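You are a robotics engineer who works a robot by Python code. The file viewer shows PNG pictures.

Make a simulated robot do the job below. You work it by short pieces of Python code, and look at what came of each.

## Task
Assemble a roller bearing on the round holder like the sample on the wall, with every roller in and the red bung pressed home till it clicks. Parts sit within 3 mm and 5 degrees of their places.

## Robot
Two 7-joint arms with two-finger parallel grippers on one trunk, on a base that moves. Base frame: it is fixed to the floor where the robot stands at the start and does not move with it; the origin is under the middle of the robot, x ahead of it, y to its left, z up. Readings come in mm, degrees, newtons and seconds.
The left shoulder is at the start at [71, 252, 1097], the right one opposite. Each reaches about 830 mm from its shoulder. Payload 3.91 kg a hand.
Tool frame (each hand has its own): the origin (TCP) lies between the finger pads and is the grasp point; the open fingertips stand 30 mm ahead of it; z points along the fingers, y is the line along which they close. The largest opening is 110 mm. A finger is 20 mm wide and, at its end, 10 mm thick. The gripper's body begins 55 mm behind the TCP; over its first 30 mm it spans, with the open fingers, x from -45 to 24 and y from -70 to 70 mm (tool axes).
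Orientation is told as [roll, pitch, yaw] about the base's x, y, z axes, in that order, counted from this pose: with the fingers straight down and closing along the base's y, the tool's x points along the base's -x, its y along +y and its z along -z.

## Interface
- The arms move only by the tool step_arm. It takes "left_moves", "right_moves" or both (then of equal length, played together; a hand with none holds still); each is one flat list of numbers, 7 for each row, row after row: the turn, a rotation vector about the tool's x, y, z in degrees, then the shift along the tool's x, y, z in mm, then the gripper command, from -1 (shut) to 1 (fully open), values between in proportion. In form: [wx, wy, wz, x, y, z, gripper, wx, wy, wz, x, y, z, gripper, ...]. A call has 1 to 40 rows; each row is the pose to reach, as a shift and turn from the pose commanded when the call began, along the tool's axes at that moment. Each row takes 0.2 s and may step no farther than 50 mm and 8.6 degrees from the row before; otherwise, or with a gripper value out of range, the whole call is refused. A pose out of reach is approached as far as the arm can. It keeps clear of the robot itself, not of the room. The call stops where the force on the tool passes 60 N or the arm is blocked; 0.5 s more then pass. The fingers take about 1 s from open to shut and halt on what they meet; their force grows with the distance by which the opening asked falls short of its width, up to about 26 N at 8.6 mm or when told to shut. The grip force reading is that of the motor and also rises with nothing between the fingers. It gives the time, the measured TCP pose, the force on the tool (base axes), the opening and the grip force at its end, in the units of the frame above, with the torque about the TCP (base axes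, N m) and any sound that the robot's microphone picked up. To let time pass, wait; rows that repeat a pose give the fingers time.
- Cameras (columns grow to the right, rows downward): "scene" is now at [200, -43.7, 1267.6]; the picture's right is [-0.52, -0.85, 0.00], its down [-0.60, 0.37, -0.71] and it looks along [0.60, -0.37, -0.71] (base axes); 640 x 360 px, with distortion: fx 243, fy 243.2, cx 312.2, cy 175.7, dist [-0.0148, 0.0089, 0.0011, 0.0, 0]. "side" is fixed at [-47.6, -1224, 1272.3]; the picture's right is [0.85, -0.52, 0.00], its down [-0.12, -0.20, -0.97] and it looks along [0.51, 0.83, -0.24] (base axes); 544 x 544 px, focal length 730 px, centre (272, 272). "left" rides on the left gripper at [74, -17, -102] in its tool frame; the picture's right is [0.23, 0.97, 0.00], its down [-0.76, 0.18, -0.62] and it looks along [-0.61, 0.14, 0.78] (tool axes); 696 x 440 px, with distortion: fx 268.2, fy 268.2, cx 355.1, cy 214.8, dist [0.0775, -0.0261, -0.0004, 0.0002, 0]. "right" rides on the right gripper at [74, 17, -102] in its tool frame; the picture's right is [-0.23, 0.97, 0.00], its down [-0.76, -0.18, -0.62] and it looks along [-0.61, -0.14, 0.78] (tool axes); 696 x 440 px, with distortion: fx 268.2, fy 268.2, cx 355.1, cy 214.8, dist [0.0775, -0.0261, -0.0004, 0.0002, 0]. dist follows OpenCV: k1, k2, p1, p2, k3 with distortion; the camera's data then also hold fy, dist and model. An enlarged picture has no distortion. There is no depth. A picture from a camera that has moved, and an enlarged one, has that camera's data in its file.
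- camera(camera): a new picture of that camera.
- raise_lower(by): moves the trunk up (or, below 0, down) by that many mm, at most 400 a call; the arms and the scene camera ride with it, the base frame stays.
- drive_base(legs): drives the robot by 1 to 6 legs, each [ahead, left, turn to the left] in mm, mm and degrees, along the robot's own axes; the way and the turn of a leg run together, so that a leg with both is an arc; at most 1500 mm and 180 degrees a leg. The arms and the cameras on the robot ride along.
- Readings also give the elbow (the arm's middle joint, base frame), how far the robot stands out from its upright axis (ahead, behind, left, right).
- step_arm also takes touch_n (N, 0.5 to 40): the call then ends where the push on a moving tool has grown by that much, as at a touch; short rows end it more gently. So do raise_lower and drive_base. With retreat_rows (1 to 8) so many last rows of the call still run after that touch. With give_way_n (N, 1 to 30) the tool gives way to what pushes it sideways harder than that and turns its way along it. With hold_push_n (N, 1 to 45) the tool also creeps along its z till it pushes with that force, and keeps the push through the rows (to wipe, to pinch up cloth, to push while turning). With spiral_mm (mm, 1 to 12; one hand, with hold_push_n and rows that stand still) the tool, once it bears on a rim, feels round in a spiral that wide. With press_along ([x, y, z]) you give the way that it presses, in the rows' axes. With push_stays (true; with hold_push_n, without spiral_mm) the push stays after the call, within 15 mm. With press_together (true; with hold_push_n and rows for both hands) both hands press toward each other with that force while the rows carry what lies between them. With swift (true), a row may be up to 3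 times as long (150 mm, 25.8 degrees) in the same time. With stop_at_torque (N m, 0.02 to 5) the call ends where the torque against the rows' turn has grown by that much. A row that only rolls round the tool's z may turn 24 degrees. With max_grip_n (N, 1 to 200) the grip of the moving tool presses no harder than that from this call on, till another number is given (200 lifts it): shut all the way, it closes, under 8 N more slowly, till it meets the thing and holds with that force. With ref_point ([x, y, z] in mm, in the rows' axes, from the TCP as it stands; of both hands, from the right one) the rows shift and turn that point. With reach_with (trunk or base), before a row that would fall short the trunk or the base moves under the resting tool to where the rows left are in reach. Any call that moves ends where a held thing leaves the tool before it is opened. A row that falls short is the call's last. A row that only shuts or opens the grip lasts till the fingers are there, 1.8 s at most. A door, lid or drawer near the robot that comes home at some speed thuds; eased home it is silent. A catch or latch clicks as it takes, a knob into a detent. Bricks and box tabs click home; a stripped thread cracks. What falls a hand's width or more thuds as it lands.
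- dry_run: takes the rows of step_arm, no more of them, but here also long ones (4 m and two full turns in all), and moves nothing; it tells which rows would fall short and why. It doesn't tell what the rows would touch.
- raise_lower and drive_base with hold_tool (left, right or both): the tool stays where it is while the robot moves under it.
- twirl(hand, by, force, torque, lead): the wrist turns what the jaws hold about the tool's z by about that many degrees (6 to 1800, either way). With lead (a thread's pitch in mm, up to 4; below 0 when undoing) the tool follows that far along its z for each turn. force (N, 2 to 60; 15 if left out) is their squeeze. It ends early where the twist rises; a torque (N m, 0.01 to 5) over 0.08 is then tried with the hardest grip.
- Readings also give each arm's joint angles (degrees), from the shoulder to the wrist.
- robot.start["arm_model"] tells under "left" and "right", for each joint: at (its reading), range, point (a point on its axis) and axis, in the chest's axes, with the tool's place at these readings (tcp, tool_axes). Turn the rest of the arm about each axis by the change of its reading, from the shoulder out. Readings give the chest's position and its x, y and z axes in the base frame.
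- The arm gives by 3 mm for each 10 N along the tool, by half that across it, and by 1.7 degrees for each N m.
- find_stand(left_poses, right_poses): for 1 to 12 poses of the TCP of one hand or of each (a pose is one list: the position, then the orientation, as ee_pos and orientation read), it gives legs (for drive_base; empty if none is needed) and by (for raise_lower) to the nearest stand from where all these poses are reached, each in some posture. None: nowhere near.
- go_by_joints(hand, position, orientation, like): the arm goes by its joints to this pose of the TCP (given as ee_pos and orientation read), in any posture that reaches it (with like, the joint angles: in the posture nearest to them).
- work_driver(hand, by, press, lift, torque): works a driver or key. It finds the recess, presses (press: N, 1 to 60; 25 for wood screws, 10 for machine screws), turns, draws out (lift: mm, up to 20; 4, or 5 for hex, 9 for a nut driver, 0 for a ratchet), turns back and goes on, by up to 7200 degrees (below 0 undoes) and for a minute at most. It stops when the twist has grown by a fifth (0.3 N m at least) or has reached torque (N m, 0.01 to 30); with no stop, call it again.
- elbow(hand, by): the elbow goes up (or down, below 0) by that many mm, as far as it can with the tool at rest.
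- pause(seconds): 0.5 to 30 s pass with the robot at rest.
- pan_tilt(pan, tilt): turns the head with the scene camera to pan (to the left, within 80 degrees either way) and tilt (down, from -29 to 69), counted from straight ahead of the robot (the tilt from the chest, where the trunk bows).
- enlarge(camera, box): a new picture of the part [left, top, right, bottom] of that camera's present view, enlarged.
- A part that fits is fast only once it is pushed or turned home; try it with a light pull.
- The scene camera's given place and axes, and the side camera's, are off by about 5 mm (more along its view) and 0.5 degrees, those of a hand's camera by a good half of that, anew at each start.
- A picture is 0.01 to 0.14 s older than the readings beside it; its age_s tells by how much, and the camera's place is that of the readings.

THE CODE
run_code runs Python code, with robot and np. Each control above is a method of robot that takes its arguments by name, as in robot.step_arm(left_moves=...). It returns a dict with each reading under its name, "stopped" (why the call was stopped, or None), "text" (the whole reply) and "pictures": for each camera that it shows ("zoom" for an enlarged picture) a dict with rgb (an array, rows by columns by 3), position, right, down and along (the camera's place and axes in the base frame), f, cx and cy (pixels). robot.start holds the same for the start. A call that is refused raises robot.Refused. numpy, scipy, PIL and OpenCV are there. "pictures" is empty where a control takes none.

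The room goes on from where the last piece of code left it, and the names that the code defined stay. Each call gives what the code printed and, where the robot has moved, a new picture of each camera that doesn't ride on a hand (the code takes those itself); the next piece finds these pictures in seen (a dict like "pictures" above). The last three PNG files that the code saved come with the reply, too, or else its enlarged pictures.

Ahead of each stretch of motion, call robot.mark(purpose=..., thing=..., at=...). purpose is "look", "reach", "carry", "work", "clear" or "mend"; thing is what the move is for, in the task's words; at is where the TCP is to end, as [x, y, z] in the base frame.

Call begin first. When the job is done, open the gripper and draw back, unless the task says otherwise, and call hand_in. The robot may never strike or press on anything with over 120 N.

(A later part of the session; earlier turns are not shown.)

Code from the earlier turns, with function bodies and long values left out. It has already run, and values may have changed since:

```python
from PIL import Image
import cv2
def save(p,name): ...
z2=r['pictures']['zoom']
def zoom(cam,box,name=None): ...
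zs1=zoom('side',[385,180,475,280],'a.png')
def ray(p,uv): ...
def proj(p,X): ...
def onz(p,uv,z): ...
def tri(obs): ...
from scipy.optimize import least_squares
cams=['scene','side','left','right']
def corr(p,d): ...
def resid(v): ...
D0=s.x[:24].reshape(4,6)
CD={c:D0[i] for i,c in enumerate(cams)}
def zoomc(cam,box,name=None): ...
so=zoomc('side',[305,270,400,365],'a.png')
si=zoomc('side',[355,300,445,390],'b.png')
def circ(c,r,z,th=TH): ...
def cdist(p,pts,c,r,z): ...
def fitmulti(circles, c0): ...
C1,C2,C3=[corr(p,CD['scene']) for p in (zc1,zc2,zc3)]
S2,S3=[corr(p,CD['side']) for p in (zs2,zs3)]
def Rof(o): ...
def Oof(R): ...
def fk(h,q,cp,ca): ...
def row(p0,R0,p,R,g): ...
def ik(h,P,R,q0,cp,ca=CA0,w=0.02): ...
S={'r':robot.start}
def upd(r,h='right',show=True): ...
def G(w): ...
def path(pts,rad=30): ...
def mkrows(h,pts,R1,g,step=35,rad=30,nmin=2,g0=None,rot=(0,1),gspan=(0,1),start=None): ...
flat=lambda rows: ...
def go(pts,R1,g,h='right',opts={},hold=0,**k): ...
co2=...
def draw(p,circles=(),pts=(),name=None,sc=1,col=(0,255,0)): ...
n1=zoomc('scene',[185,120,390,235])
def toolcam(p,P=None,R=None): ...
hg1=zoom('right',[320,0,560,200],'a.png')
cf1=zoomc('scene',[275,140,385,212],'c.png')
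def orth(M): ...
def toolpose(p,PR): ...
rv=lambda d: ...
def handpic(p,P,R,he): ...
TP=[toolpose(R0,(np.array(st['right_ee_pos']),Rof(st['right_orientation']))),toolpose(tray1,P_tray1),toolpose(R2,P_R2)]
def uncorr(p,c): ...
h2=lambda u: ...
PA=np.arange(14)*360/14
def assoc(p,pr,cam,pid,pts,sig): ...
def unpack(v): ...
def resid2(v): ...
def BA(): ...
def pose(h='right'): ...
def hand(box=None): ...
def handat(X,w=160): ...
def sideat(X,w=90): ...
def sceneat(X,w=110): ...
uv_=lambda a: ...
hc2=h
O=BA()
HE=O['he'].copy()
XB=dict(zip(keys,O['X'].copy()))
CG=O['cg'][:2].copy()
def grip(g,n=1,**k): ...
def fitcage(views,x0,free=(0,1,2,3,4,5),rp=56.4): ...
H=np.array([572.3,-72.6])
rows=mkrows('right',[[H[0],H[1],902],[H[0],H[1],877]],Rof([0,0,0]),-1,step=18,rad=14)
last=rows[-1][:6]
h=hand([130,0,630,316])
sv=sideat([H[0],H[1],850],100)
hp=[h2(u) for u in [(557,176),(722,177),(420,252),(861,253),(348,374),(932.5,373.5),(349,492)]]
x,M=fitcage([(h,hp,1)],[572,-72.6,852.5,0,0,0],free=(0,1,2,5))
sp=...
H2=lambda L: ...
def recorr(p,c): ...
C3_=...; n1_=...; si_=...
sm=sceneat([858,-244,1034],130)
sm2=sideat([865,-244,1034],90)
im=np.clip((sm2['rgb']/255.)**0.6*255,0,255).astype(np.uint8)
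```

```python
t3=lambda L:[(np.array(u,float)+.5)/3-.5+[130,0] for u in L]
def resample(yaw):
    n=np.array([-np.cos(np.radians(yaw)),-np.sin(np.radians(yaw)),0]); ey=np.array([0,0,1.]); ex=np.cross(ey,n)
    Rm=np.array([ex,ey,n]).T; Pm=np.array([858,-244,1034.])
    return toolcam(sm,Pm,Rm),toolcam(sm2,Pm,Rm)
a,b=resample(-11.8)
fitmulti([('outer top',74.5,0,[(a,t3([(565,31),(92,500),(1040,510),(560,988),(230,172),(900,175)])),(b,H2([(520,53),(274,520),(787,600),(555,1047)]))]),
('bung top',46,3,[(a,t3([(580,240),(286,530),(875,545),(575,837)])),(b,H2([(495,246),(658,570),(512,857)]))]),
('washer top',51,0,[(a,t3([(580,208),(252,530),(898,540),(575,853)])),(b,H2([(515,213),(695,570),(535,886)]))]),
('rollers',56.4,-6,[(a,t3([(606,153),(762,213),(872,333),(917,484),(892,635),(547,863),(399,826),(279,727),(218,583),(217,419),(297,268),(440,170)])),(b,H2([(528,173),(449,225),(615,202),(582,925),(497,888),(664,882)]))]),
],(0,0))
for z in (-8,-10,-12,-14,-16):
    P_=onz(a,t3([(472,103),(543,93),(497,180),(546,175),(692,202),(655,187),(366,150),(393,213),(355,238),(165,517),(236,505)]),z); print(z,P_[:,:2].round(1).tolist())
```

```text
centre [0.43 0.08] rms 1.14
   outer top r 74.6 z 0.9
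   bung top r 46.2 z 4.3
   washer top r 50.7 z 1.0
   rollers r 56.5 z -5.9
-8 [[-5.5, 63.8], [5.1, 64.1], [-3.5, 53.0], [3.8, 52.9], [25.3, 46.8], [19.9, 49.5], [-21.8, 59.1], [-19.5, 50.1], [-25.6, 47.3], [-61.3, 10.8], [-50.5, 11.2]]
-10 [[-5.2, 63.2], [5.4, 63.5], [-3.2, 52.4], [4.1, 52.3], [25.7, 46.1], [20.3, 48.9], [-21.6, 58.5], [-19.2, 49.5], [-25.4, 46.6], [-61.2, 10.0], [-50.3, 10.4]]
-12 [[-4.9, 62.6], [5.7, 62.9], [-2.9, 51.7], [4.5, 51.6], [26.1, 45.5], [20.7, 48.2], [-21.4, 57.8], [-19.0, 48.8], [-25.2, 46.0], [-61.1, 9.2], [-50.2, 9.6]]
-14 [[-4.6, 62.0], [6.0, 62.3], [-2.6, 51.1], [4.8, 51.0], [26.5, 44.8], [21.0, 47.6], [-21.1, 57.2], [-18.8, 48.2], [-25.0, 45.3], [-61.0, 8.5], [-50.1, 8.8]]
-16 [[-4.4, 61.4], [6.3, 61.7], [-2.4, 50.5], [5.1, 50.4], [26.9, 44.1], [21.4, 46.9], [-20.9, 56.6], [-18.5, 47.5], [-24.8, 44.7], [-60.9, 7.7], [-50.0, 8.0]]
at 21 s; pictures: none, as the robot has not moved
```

```python
H=np.array([571.9,-72.7])
IR=np.array([813.8,-268.4]); Ri=Rof([0,-27,-12]); nn_=np.r_[uv_(-12),0]
gi=np.r_[IR,865.2]-7.6*nn_; pre=gi-42*Ri[:,2]; print(gi,pre)
P,R=pose()
rows=[[0,0,0,0,0,0,G(72)]]+mkrows('right',[[P[0],P[1],925],pre-25*Ri[:,2],pre],Ri,1,g0=G(72),gspan=(.2,.7),rot=(.1,.85),step=38,rad=[25,20])
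d=robot.dry_run(right_moves=flat(rows))['text']; print(d)
if 'every row' in d:
    robot.mark(purpose='reach',thing='inner ring',at=gi.tolist())
    upd(robot.step_arm(right_moves=flat(rows)))
    h=handat(np.r_[IR,836],300); draw(h,[(IR,46.8,852),(IR,40,852),(IR,50.8,825)],name='a.png',sc=2)
    draw(sideat([800,-268,960],260),name='b.png',sc=2)
```

```text
[ 806.37 -266.82  865.2 ] [ 787.72 -262.86  902.62]
every row is in reach
t 24.4 pos [787.1, -263.7, 901.3] ori [-0.1, -26.6, -11.8] F [-0.1, 0.5, 0.1] T [0.0, 0.01, -0.03] w 110.0 gf 0.1 q [ 120.   40.  -94.   86. -113.   72. -118.] STOP: None
at 24 s; pictures: scene, side, a.png, b.png
```

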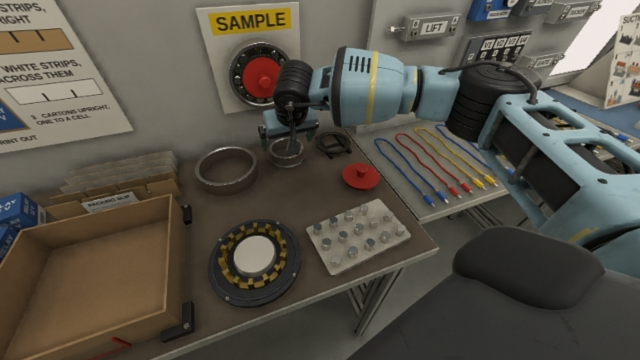

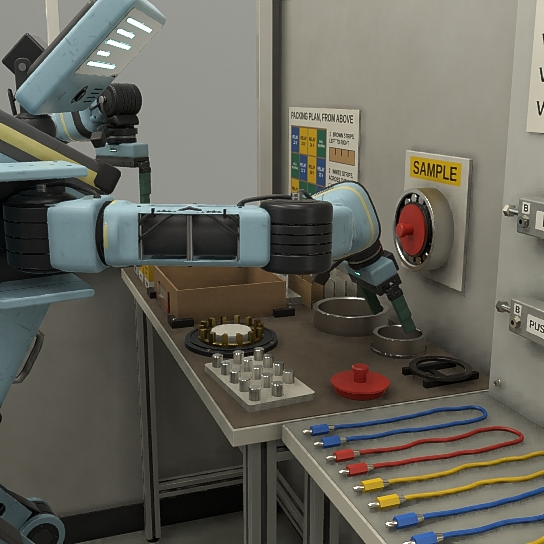

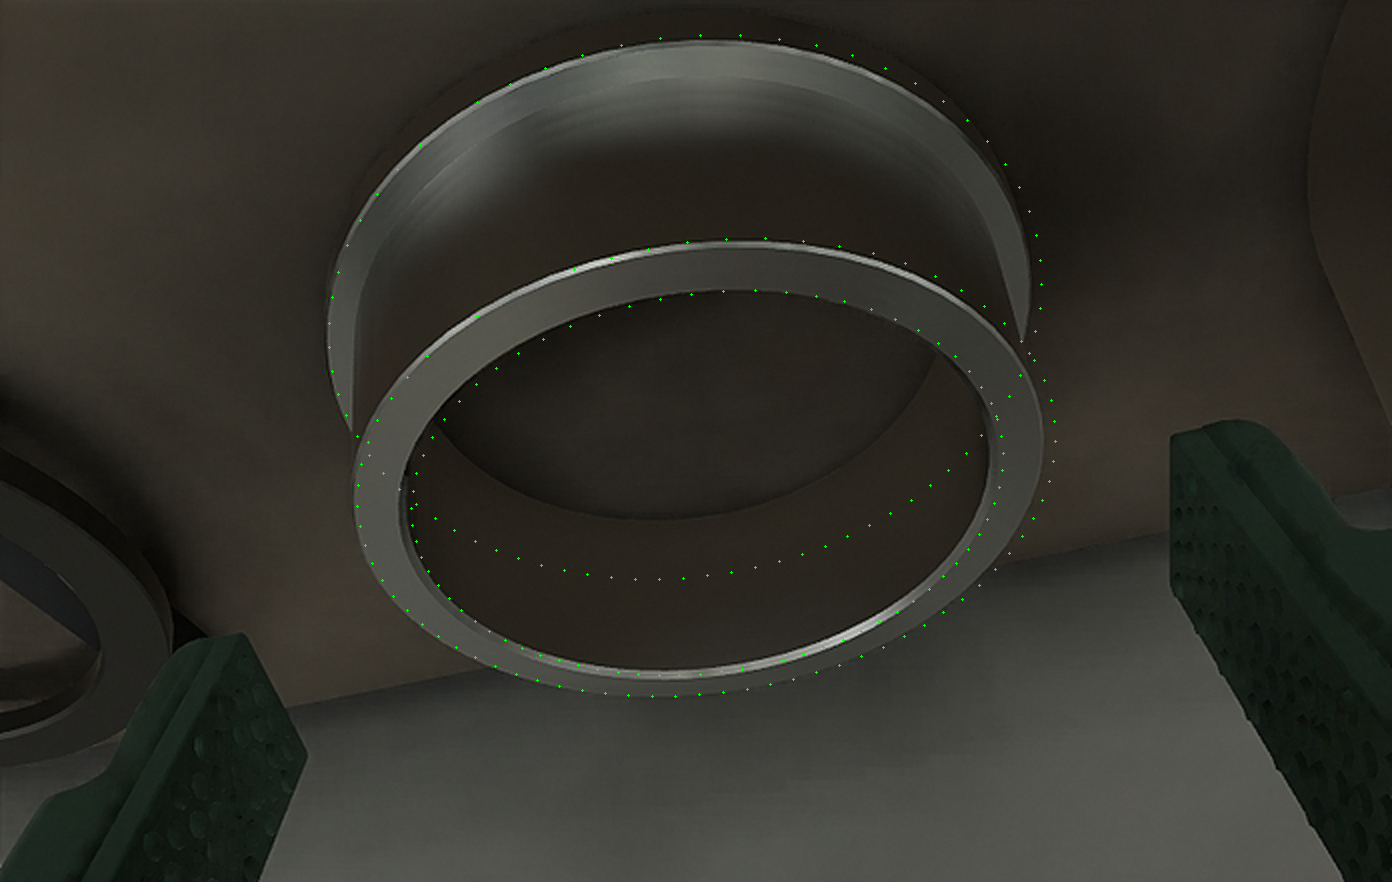

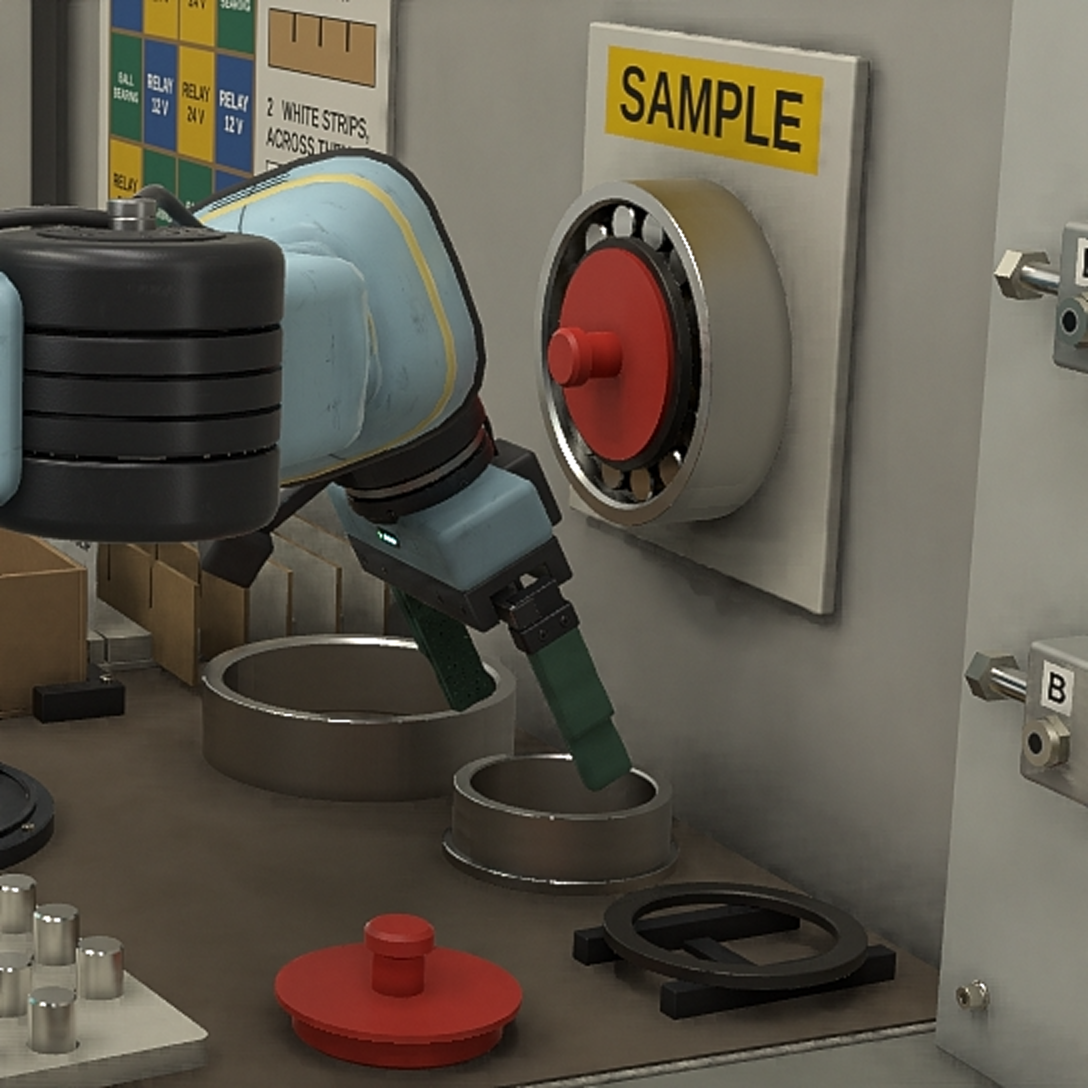

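```python
def fitfixed(circles,c0,tilt=False,freez=True):
    # circles: (r,dz,[(pic,pts)]) rigid; returns x,y,z,(tx,ty)
    def f(v):
        v=full(v); Rm=rv([v[3],v[4],0]); out=[]
        for r,dz,o in circles:
            for p,pts in o: out+=list(cdist(toolcam(p,v[:3],Rm),pts,(0,0),r,dz))
        return np.array(out)
    idx=[0,1]+([2] if freez else [])+([3,4] if tilt else []); x0=np.r_[c0,0,0][:5].astype(float)
    def full(v): x=x0.copy(); x[idx]=v; return x
    s=least_squares(f,x0[idx]); print('fit',full(s.x),'rms',s.fun.std().round(2)); return full(s.x)
top=H2([(354,497),(1043,440),(735,240),(660,697),(450,330),(950,289),(500,668),(900,636)]); fl=H2([(327,320),(1031,285),(710,40),(480,101),(900,81)])
fitmulti([('top',46.7,851.7,[(h,top),(si_,[(112,192),(428,201),(270,246),(270,149)])]),('fl',50.7,824.6,[(h,fl),(si_,[(96,280),(437,292),(270,338),(160,321),(370,329)])])],IR)
x=fitfixed([(46.6,31.7,[(h,top)]),(50.6,4.6,[(h,fl)])],np.r_[IR,820])
hfull_ir=hand(); h_wash1=hand([0,60,260,260]); h_out1=hand([440,0,696,200])
IR=x[:2]; gi=np.r_[IR,865.0]-7.6*nn_
go([gi],Ri,1,nmin=5,step=20)
grip(-1,2)
h=hand([170,20,550,260]); draw(h,[(IR,46.6,851.7),(IR,50.6,824.6)],name='a.png',sc=2); h_ir0=h
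draw(hfull_ir,name='b.png',sc=2);
```

```text
centre [ 813.47 -269.2 ] rms 1.04
   top r 46.6 z 851.9
   fl r 50.6 z 825.2
fit [ 814.02 -269.39  819.67    0.      0.  ] rms 0.87
t 25.9 pos [806.5, -266.1, 864.3] ori [0.2, -27.2, -12.1] F [0.9, 0.7, 0.0] T [0.0, -0.01, -0.01] w 110.0 gf 0.2 q [ 116.   38.  -95.   80. -115.   67. -119.] STOP: None
t 26.9 pos [806.8, -266.3, 864.3] ori [0.1, -27.2, -12.1] F [-2.2, -2.6, 0.8] T [0.04, 0.0, 0.04] w 93.5 gf 26.6 q [ 116.   38.  -95.   80. -115.   67. -119.] STOP: None
at 27 s; pictures: scene, side, a.png, b.png
```

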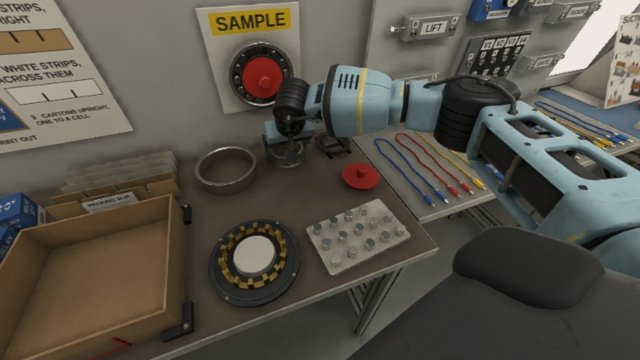

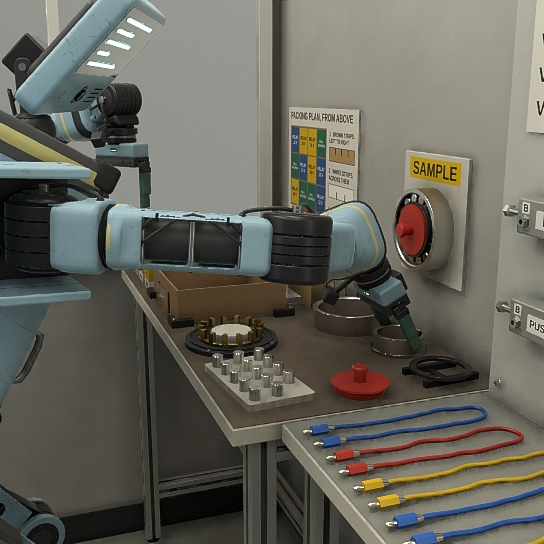

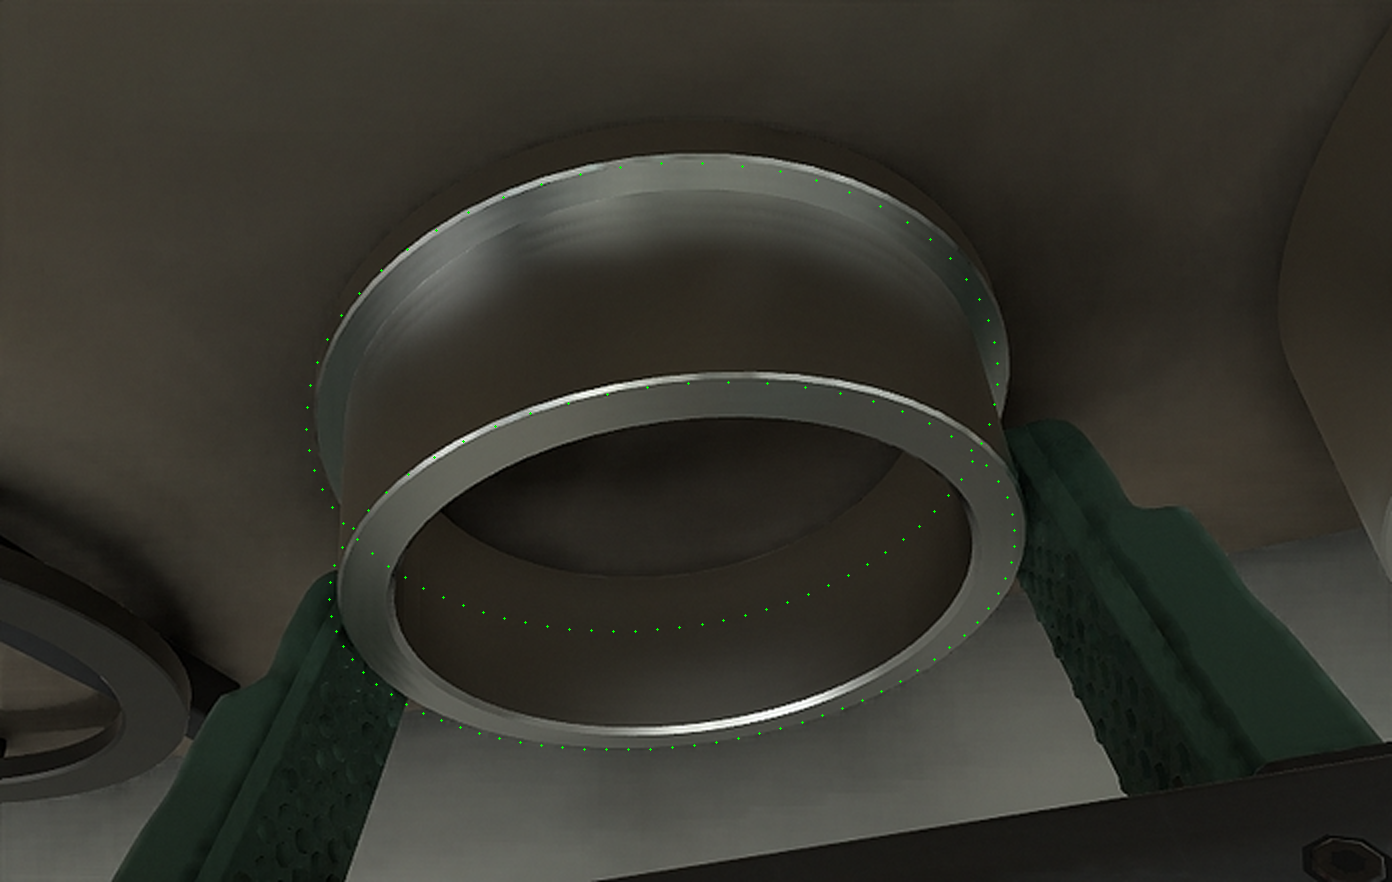

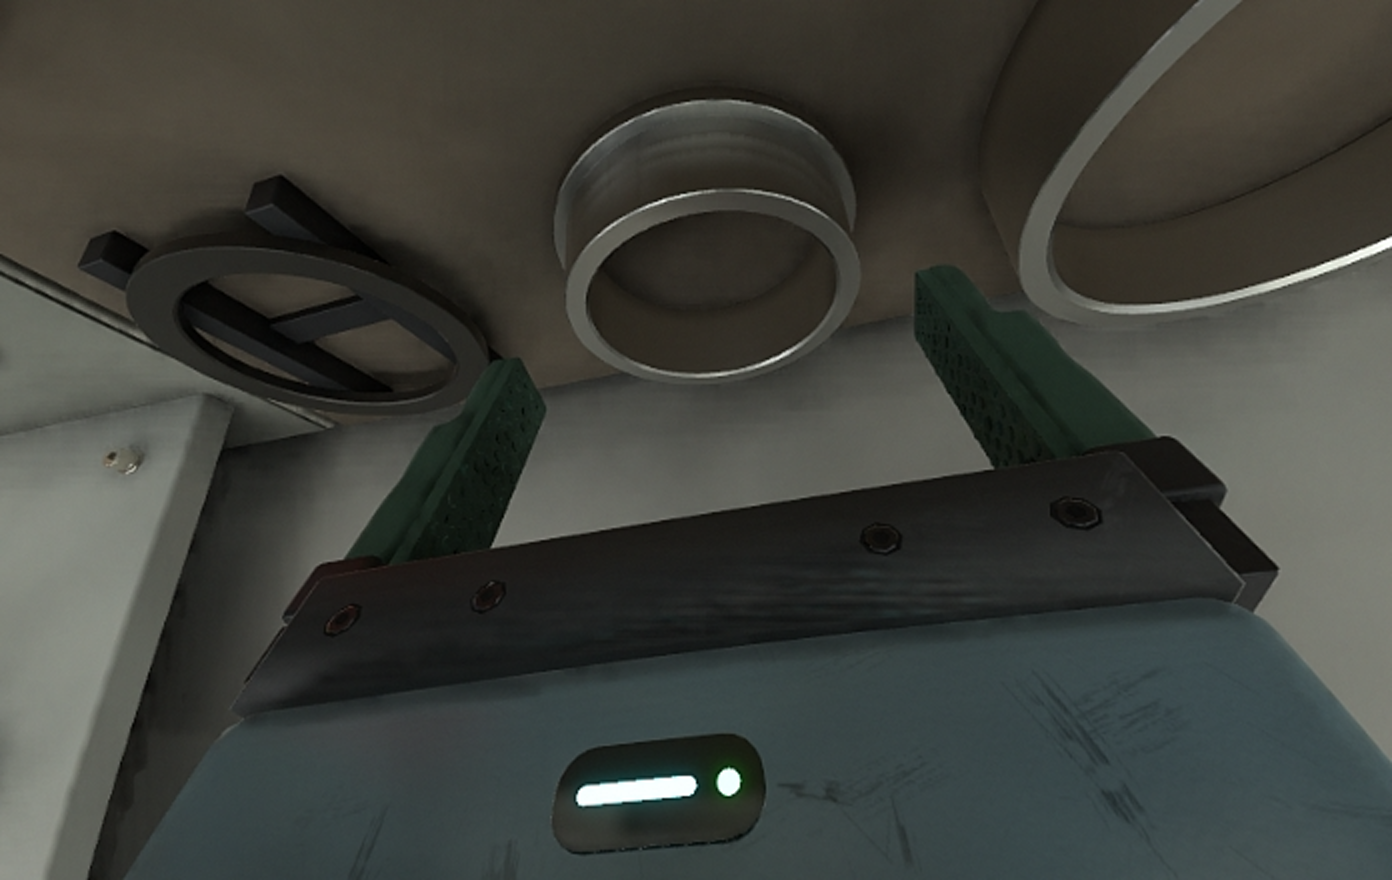

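```python
P,R=pose()
robot.mark(purpose='carry',thing='inner ring',at=(np.r_[H,884]-7.6*nn_).tolist())
go([P+[0,0,14]-8*nn_],Ri,-1,nmin=3,step=15,hold=4)
print([l for l in S['r']['text'].split('\n') if 'mean' in l])
h=hand([170,20,550,260]); h_ir1=h
Image.fromarray(cv2.resize(np.dstack([h_ir0['rgb'][...,1],h['rgb'][...,1],h['rgb'][...,1]]),None,fx=2,fy=2,interpolation=cv2.INTER_CUBIC)).save('a.png')
draw(sideat([806,-268,850],90),name='b.png',sc=2);
```

```text
t 28.4 pos [799.5, -267.2, 877.3] ori [0.1, -27.1, -12.1] F [-1.3, -0.5, -5.9] T [0.03, 0.05, 0.01] w 93.5 gf 26.0 q [ 118.   39.  -95.   82. -115.   69. -118.] STOP: None
['left_mean force: [0.08, 0.04, -0.2]', 'right_mean force: [0.11, -0.3, -5.39]']
at 28 s; pictures: scene, side, a.png, b.png
```

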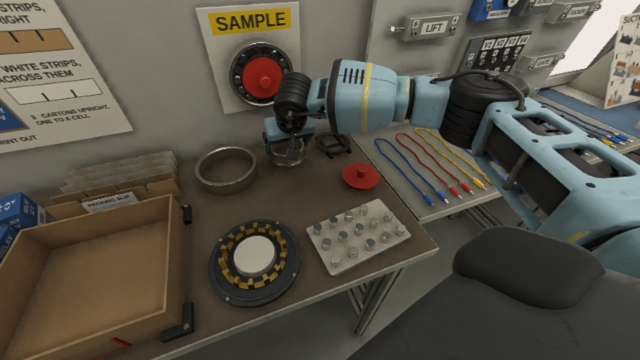

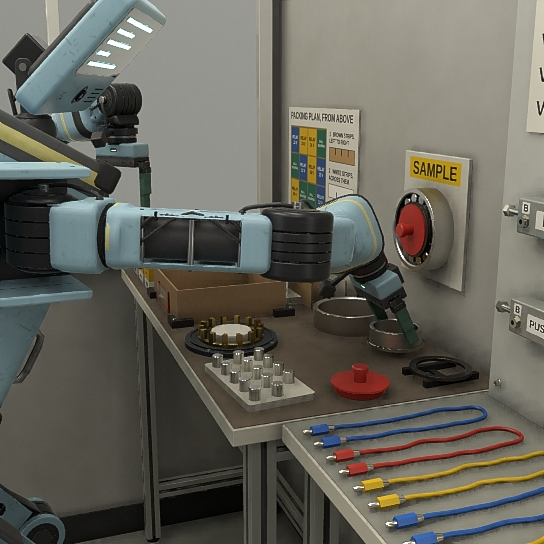

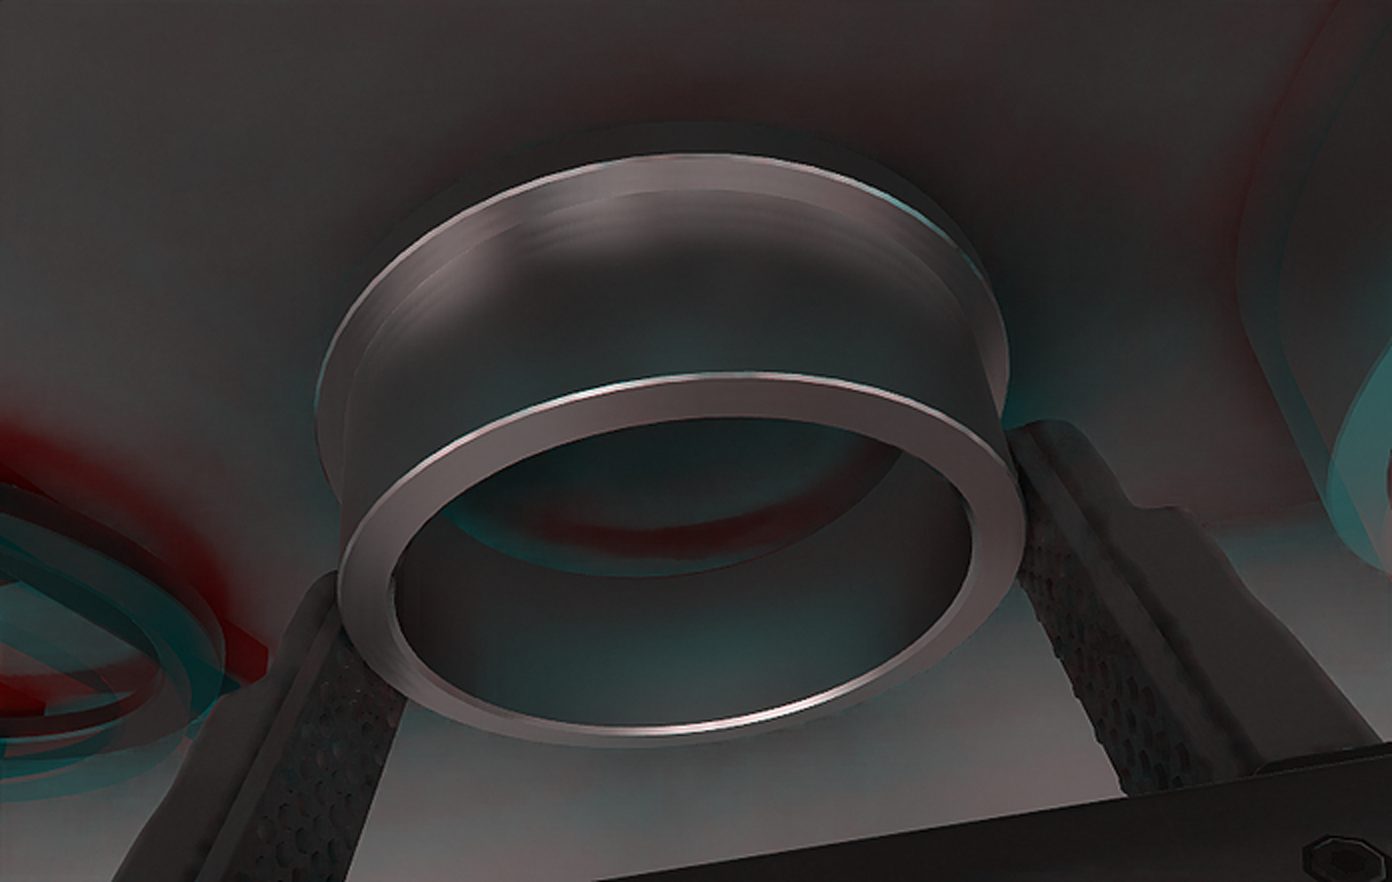

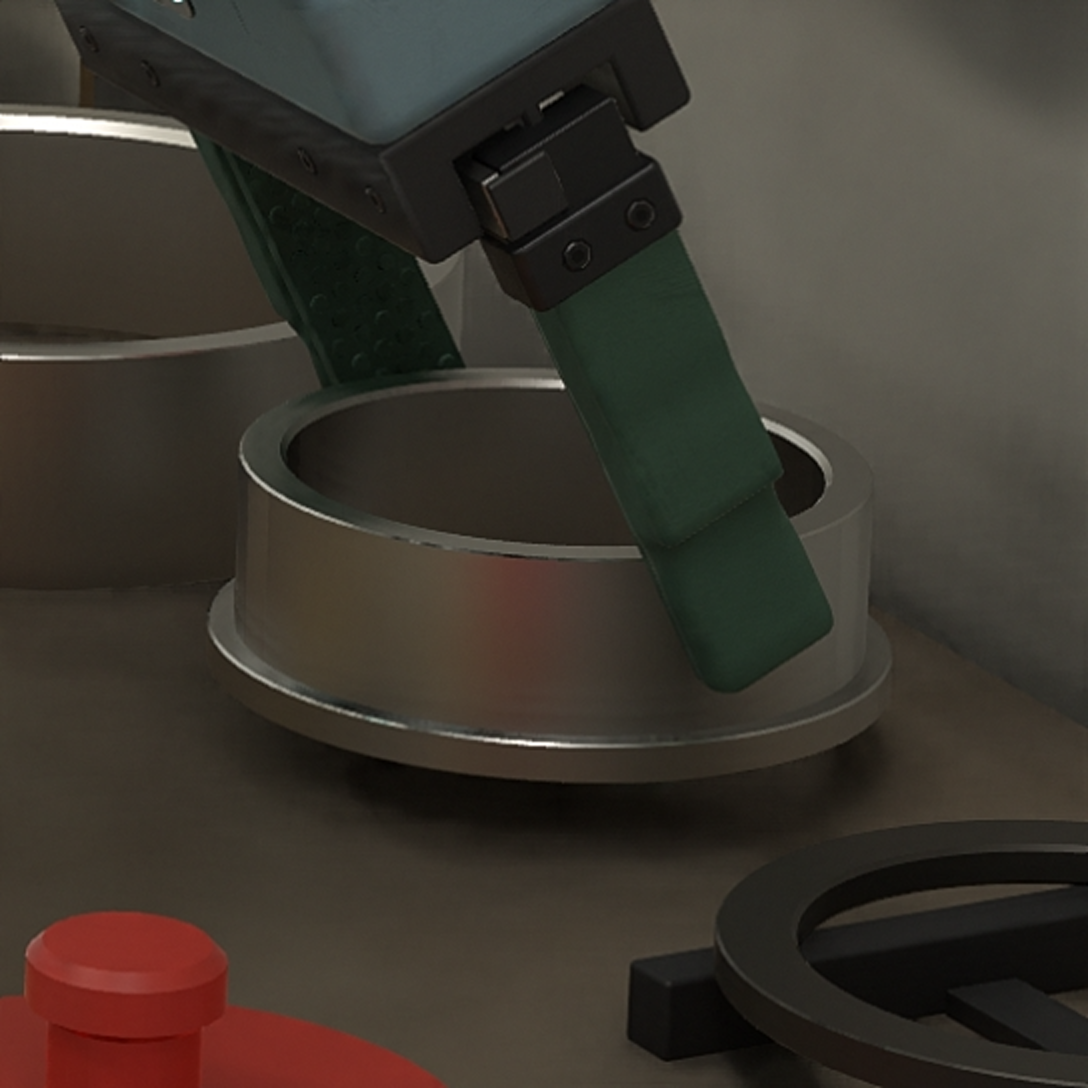

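```python
top=H2([(338,590),(1026,525),(720,372),(625,748),(430,458),(920,410),(450,720),(900,675)]); fl=H2([(315,415),(1010,360),(700,153),(470,210),(900,202)])
x=fitfixed([(46.6,31.7,[(h,top)]),(50.6,4.6,[(h,fl)])],np.r_[806,-268,833])
xt=fitfixed([(46.6,31.7,[(h,top)]),(50.6,4.6,[(h,fl)])],np.r_[806,-268,833],tilt=True)
P,R=pose(); ring_t=R.T@(x[:3]-P); print('ring in tool',ring_t, R.T@(xt[:3]-P))
tp=np.r_[H,860]-Ri@ring_t; print(tp)
go([[775,-260,916],[tp[0],tp[1],916],tp],Ri,-1,step=30,rad=[20,8],hold=1)
h=hand([170,0,550,240]); draw(h,[(H,36.8,843.4),(H,76.3,833.2)],np.r_[[XB[k] for k in 'ABCD'],circ(H,56.4,852.3,np.radians(PA))],'a.png',2)
sv=sideat([H[0],H[1],860],100); draw(sv,name='b.png',sc=2);
```

```text
fit [ 807.19 -269.07  833.3     0.      0.  ] rms 1.23
fit [ 807.1  -269.02  833.3     0.08    0.1 ] rms 1.22
ring in tool [13.88 -0.32 43.92] [13.96 -0.29 43.87]
[564.56 -70.81 905.43]
t 32.2 pos [564.2, -68.5, 906.0] ori [-0.2, -26.8, -12.1] F [-0.6, -0.1, -5.6] T [0.05, 0.05, 0.02] w 93.5 gf 26.4 q [ 121.   23.  -94.  125. -116.   97.  -67.] STOP: None
at 32 s; pictures: scene, side, a.png, b.png
```

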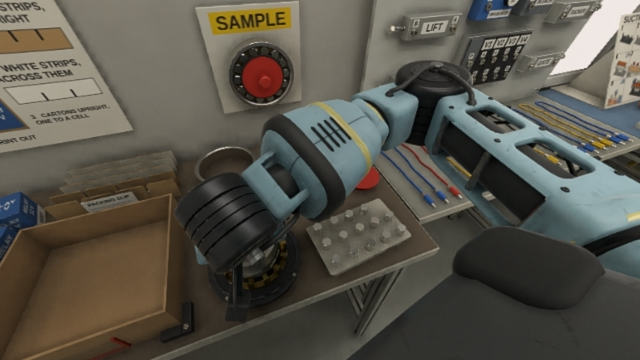

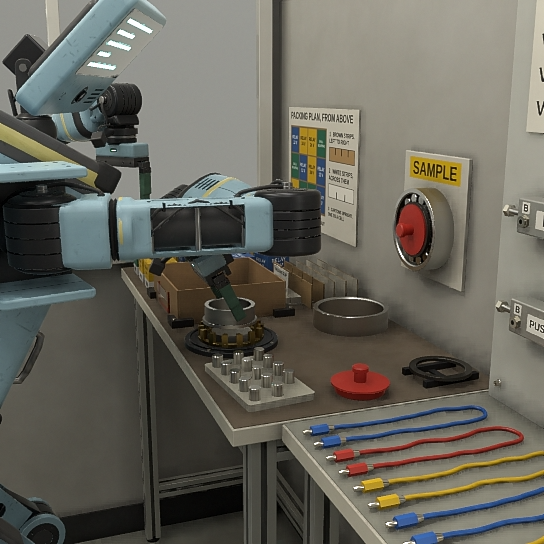

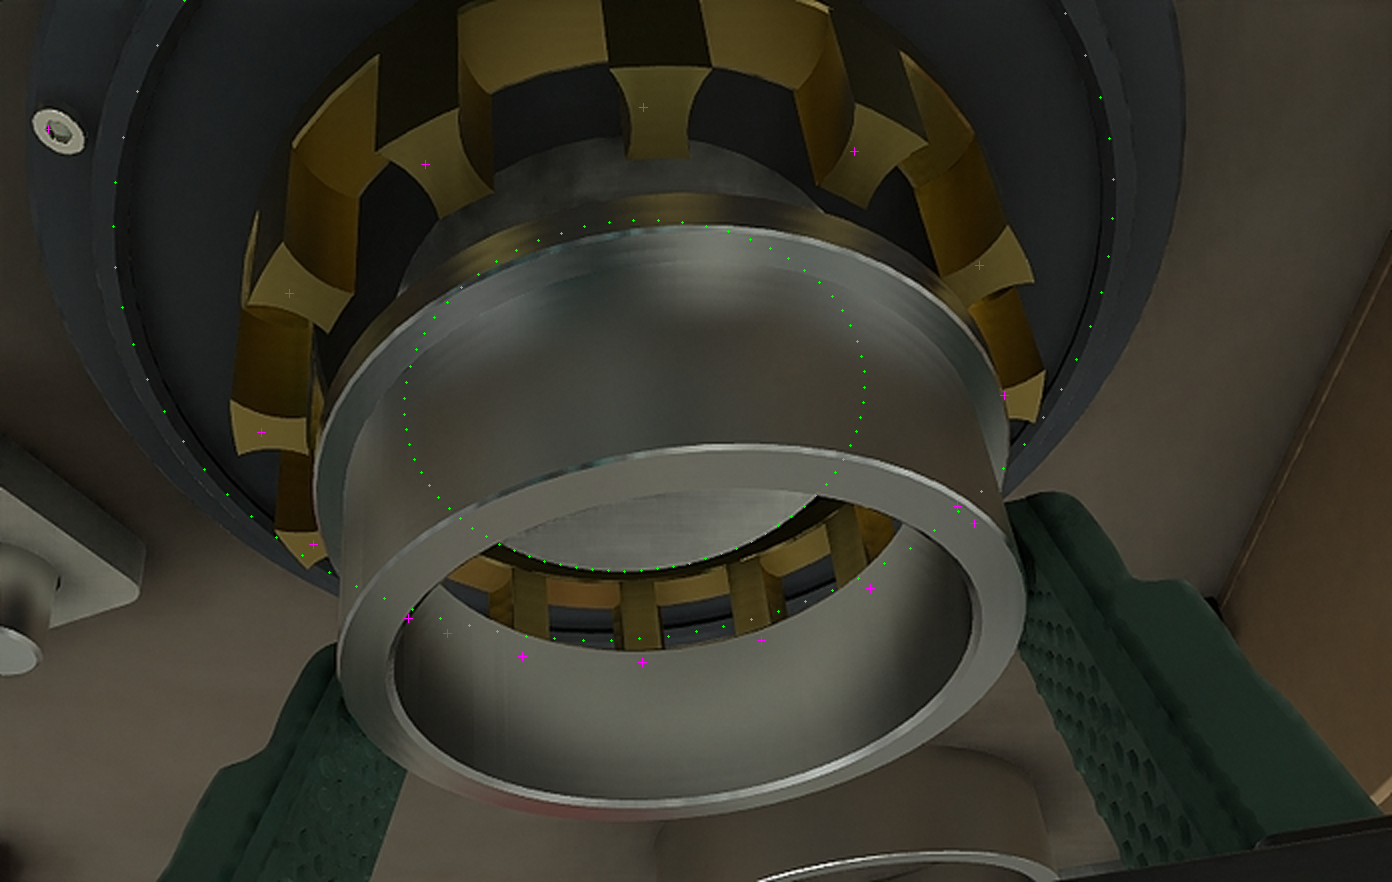

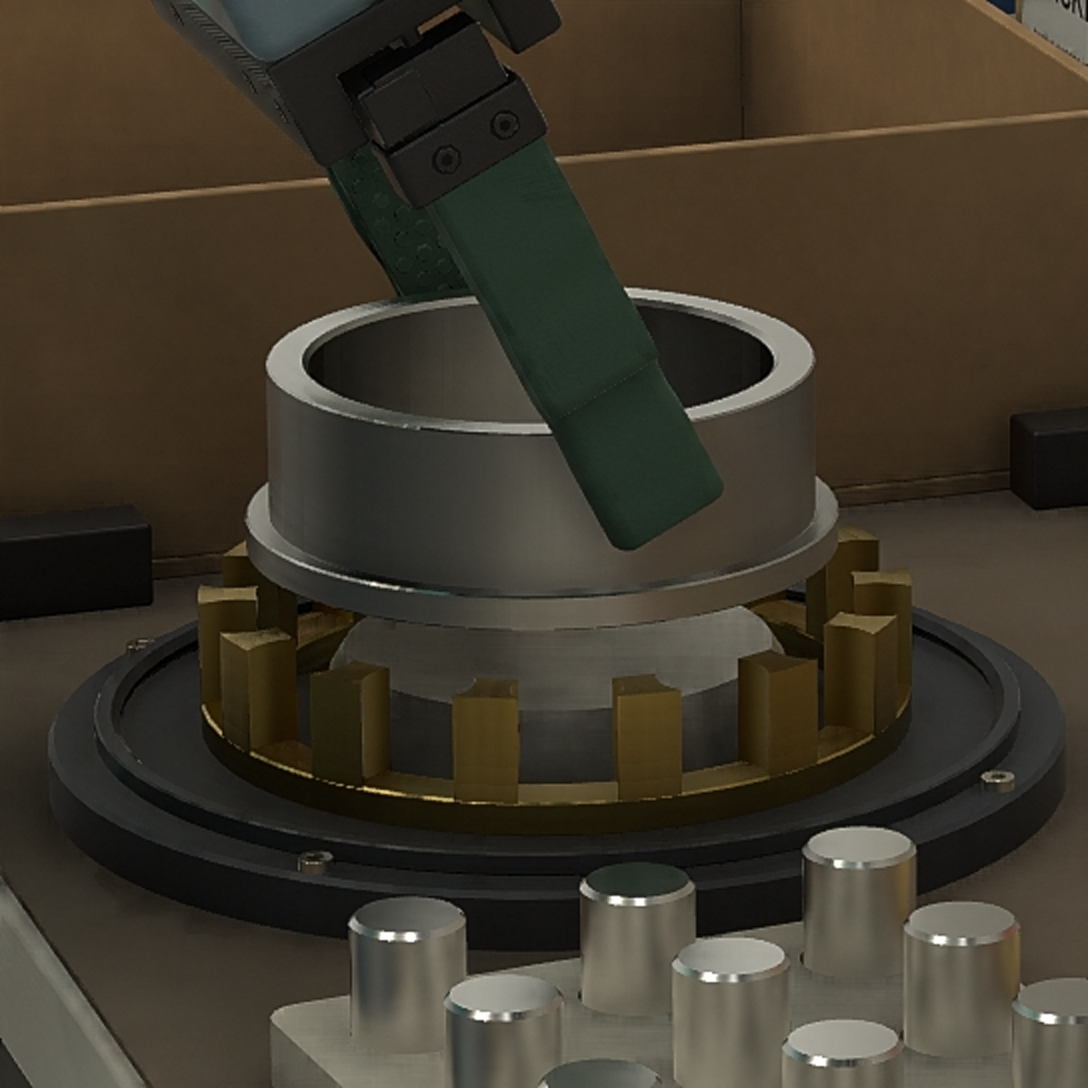

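```python
hp=H2([(659.5,113),(443,167),(867,160),(303,293),(989,273),(271,432)])
sp=H2([(228,594),(257,639),(350,668),(486,686),(646,684),(778,660),(862,621),(882,577)])
xc,M=fitcage([(h,hp,1)],[572,-72.6,852.5,0,0,-1],free=(0,1,2,5))
xs,M=fitcage([(sv,sp,1)],[572,-72.6,853.2,0,0,-1],free=(0,1,5))
print('screw',onz(h,H2([(58.5,131.5)]),831.5+xc[2]-852.3))
fitfixed([(36.8,0,[(h,H2([(520,550),(620,571),(720,555),(800,509)]))]),(39.5,-14.8,[(h,H2([(600,139),(730,151),(800,190),(420,250),(520,163)]))])],np.r_[H,843.4])
top=H2([(338,662),(1026,597),(720,443),(625,821),(430,531),(920,481),(450,792),(900,748)]); fl=H2([(315,487),(1010,432),(700,225),(470,282),(900,273)])
xr=fitfixed([(46.6,31.7,[(h,top)]),(50.6,4.6,[(h,fl)])],np.r_[H,860])
P,R=pose(); print(P+R@ring_t)
fitfixed([(46.6,31.7,[(sv,H2([(265,362),(816,362),(540,432),(640,290)]))]),(50.6,4.6,[(sv,H2([(246,520),(839,518),(540,598)]))]),(50.6,0.3,[(sv,H2([(540,630)]))])],np.r_[H,xr[2]+853.2-xc[2]],freez=False)
cs=sceneat([572,-72,850],110); draw(cs,name='a.png',sc=2);
```

```text
cage [573.07 -71.96 852.3    0.     0.    -0.73] rms 0.32
cage [572.73 -71.32 853.2    0.     0.    -1.12] rms 1.18
screw [[ 502.47 -118.12  831.5 ]]
fit [574.32 -73.1  841.59   0.     0.  ] rms 0.24
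fit [571.84 -69.65 861.13   0.     0.  ] rms 1.28
[571.52 -69.72 861.3 ]
fit [571.02 -70.26 862.03   0.     0.  ] rms 1.63
at 32 s; pictures: a.png
```

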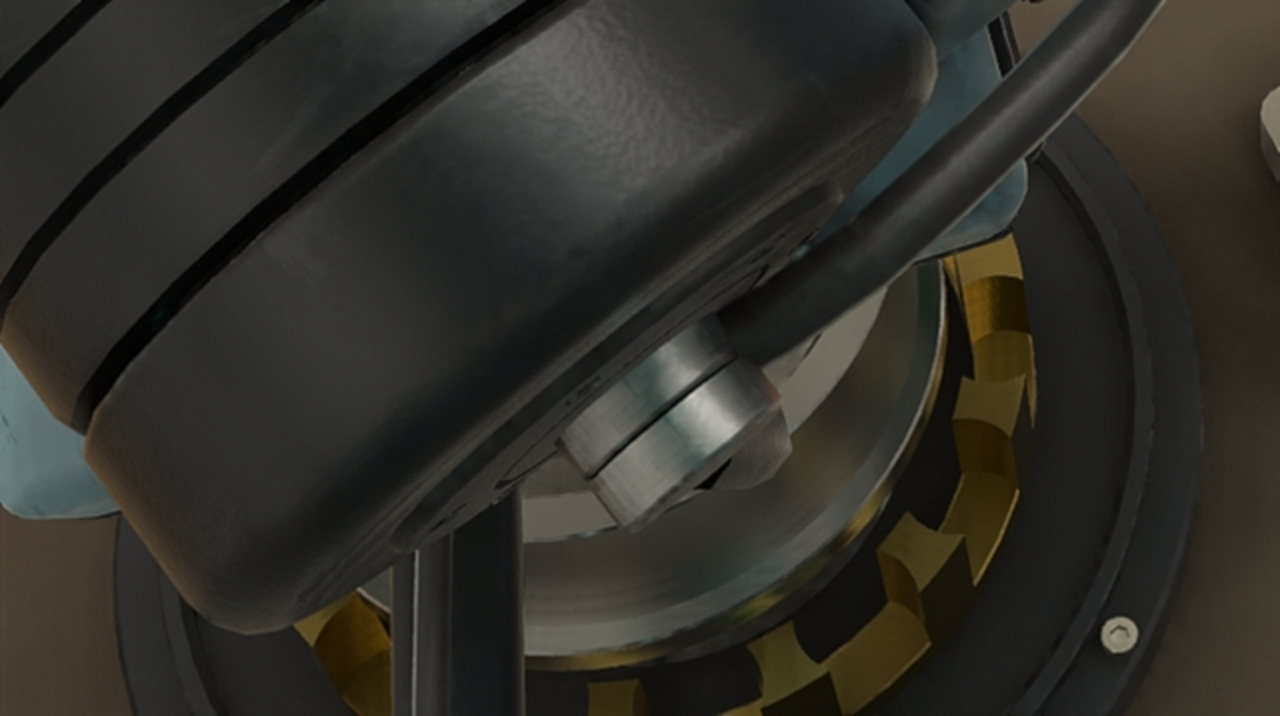

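```python
P,R=pose(); d=np.array([1.05,-2.4,0])
P0=P.copy()
go([P+d+[0,0,-3],P+d+[0,0,-21.5]],None,-1,step=4,rad=2,opts=dict(touch_n=3))
print(pose()[0]-P0)
h=hand([170,0,550,240]); draw(h,[],np.r_[[XB[k] for k in 'ABCD'],circ(xc,56.4,852.3,np.radians(PA+xc[5]))],'a.png',2)
sv=sideat([H[0],H[1],860],100); draw(sv,name='b.png',sc=2);
```

```text
t 34.2 pos [566.6, -67.8, 886.0] ori [-0.2, -26.8, -12.1] F [0.7, 0.6, -5.2] T [0.0, 0.03, 0.04] w 93.5 gf 25.7 q [ 119.   23.  -96.  124. -120.   96.  -67.] STOP: None
[  2.1   -0.49 -20.83]
at 34 s; pictures: scene, side, a.png, b.png
```

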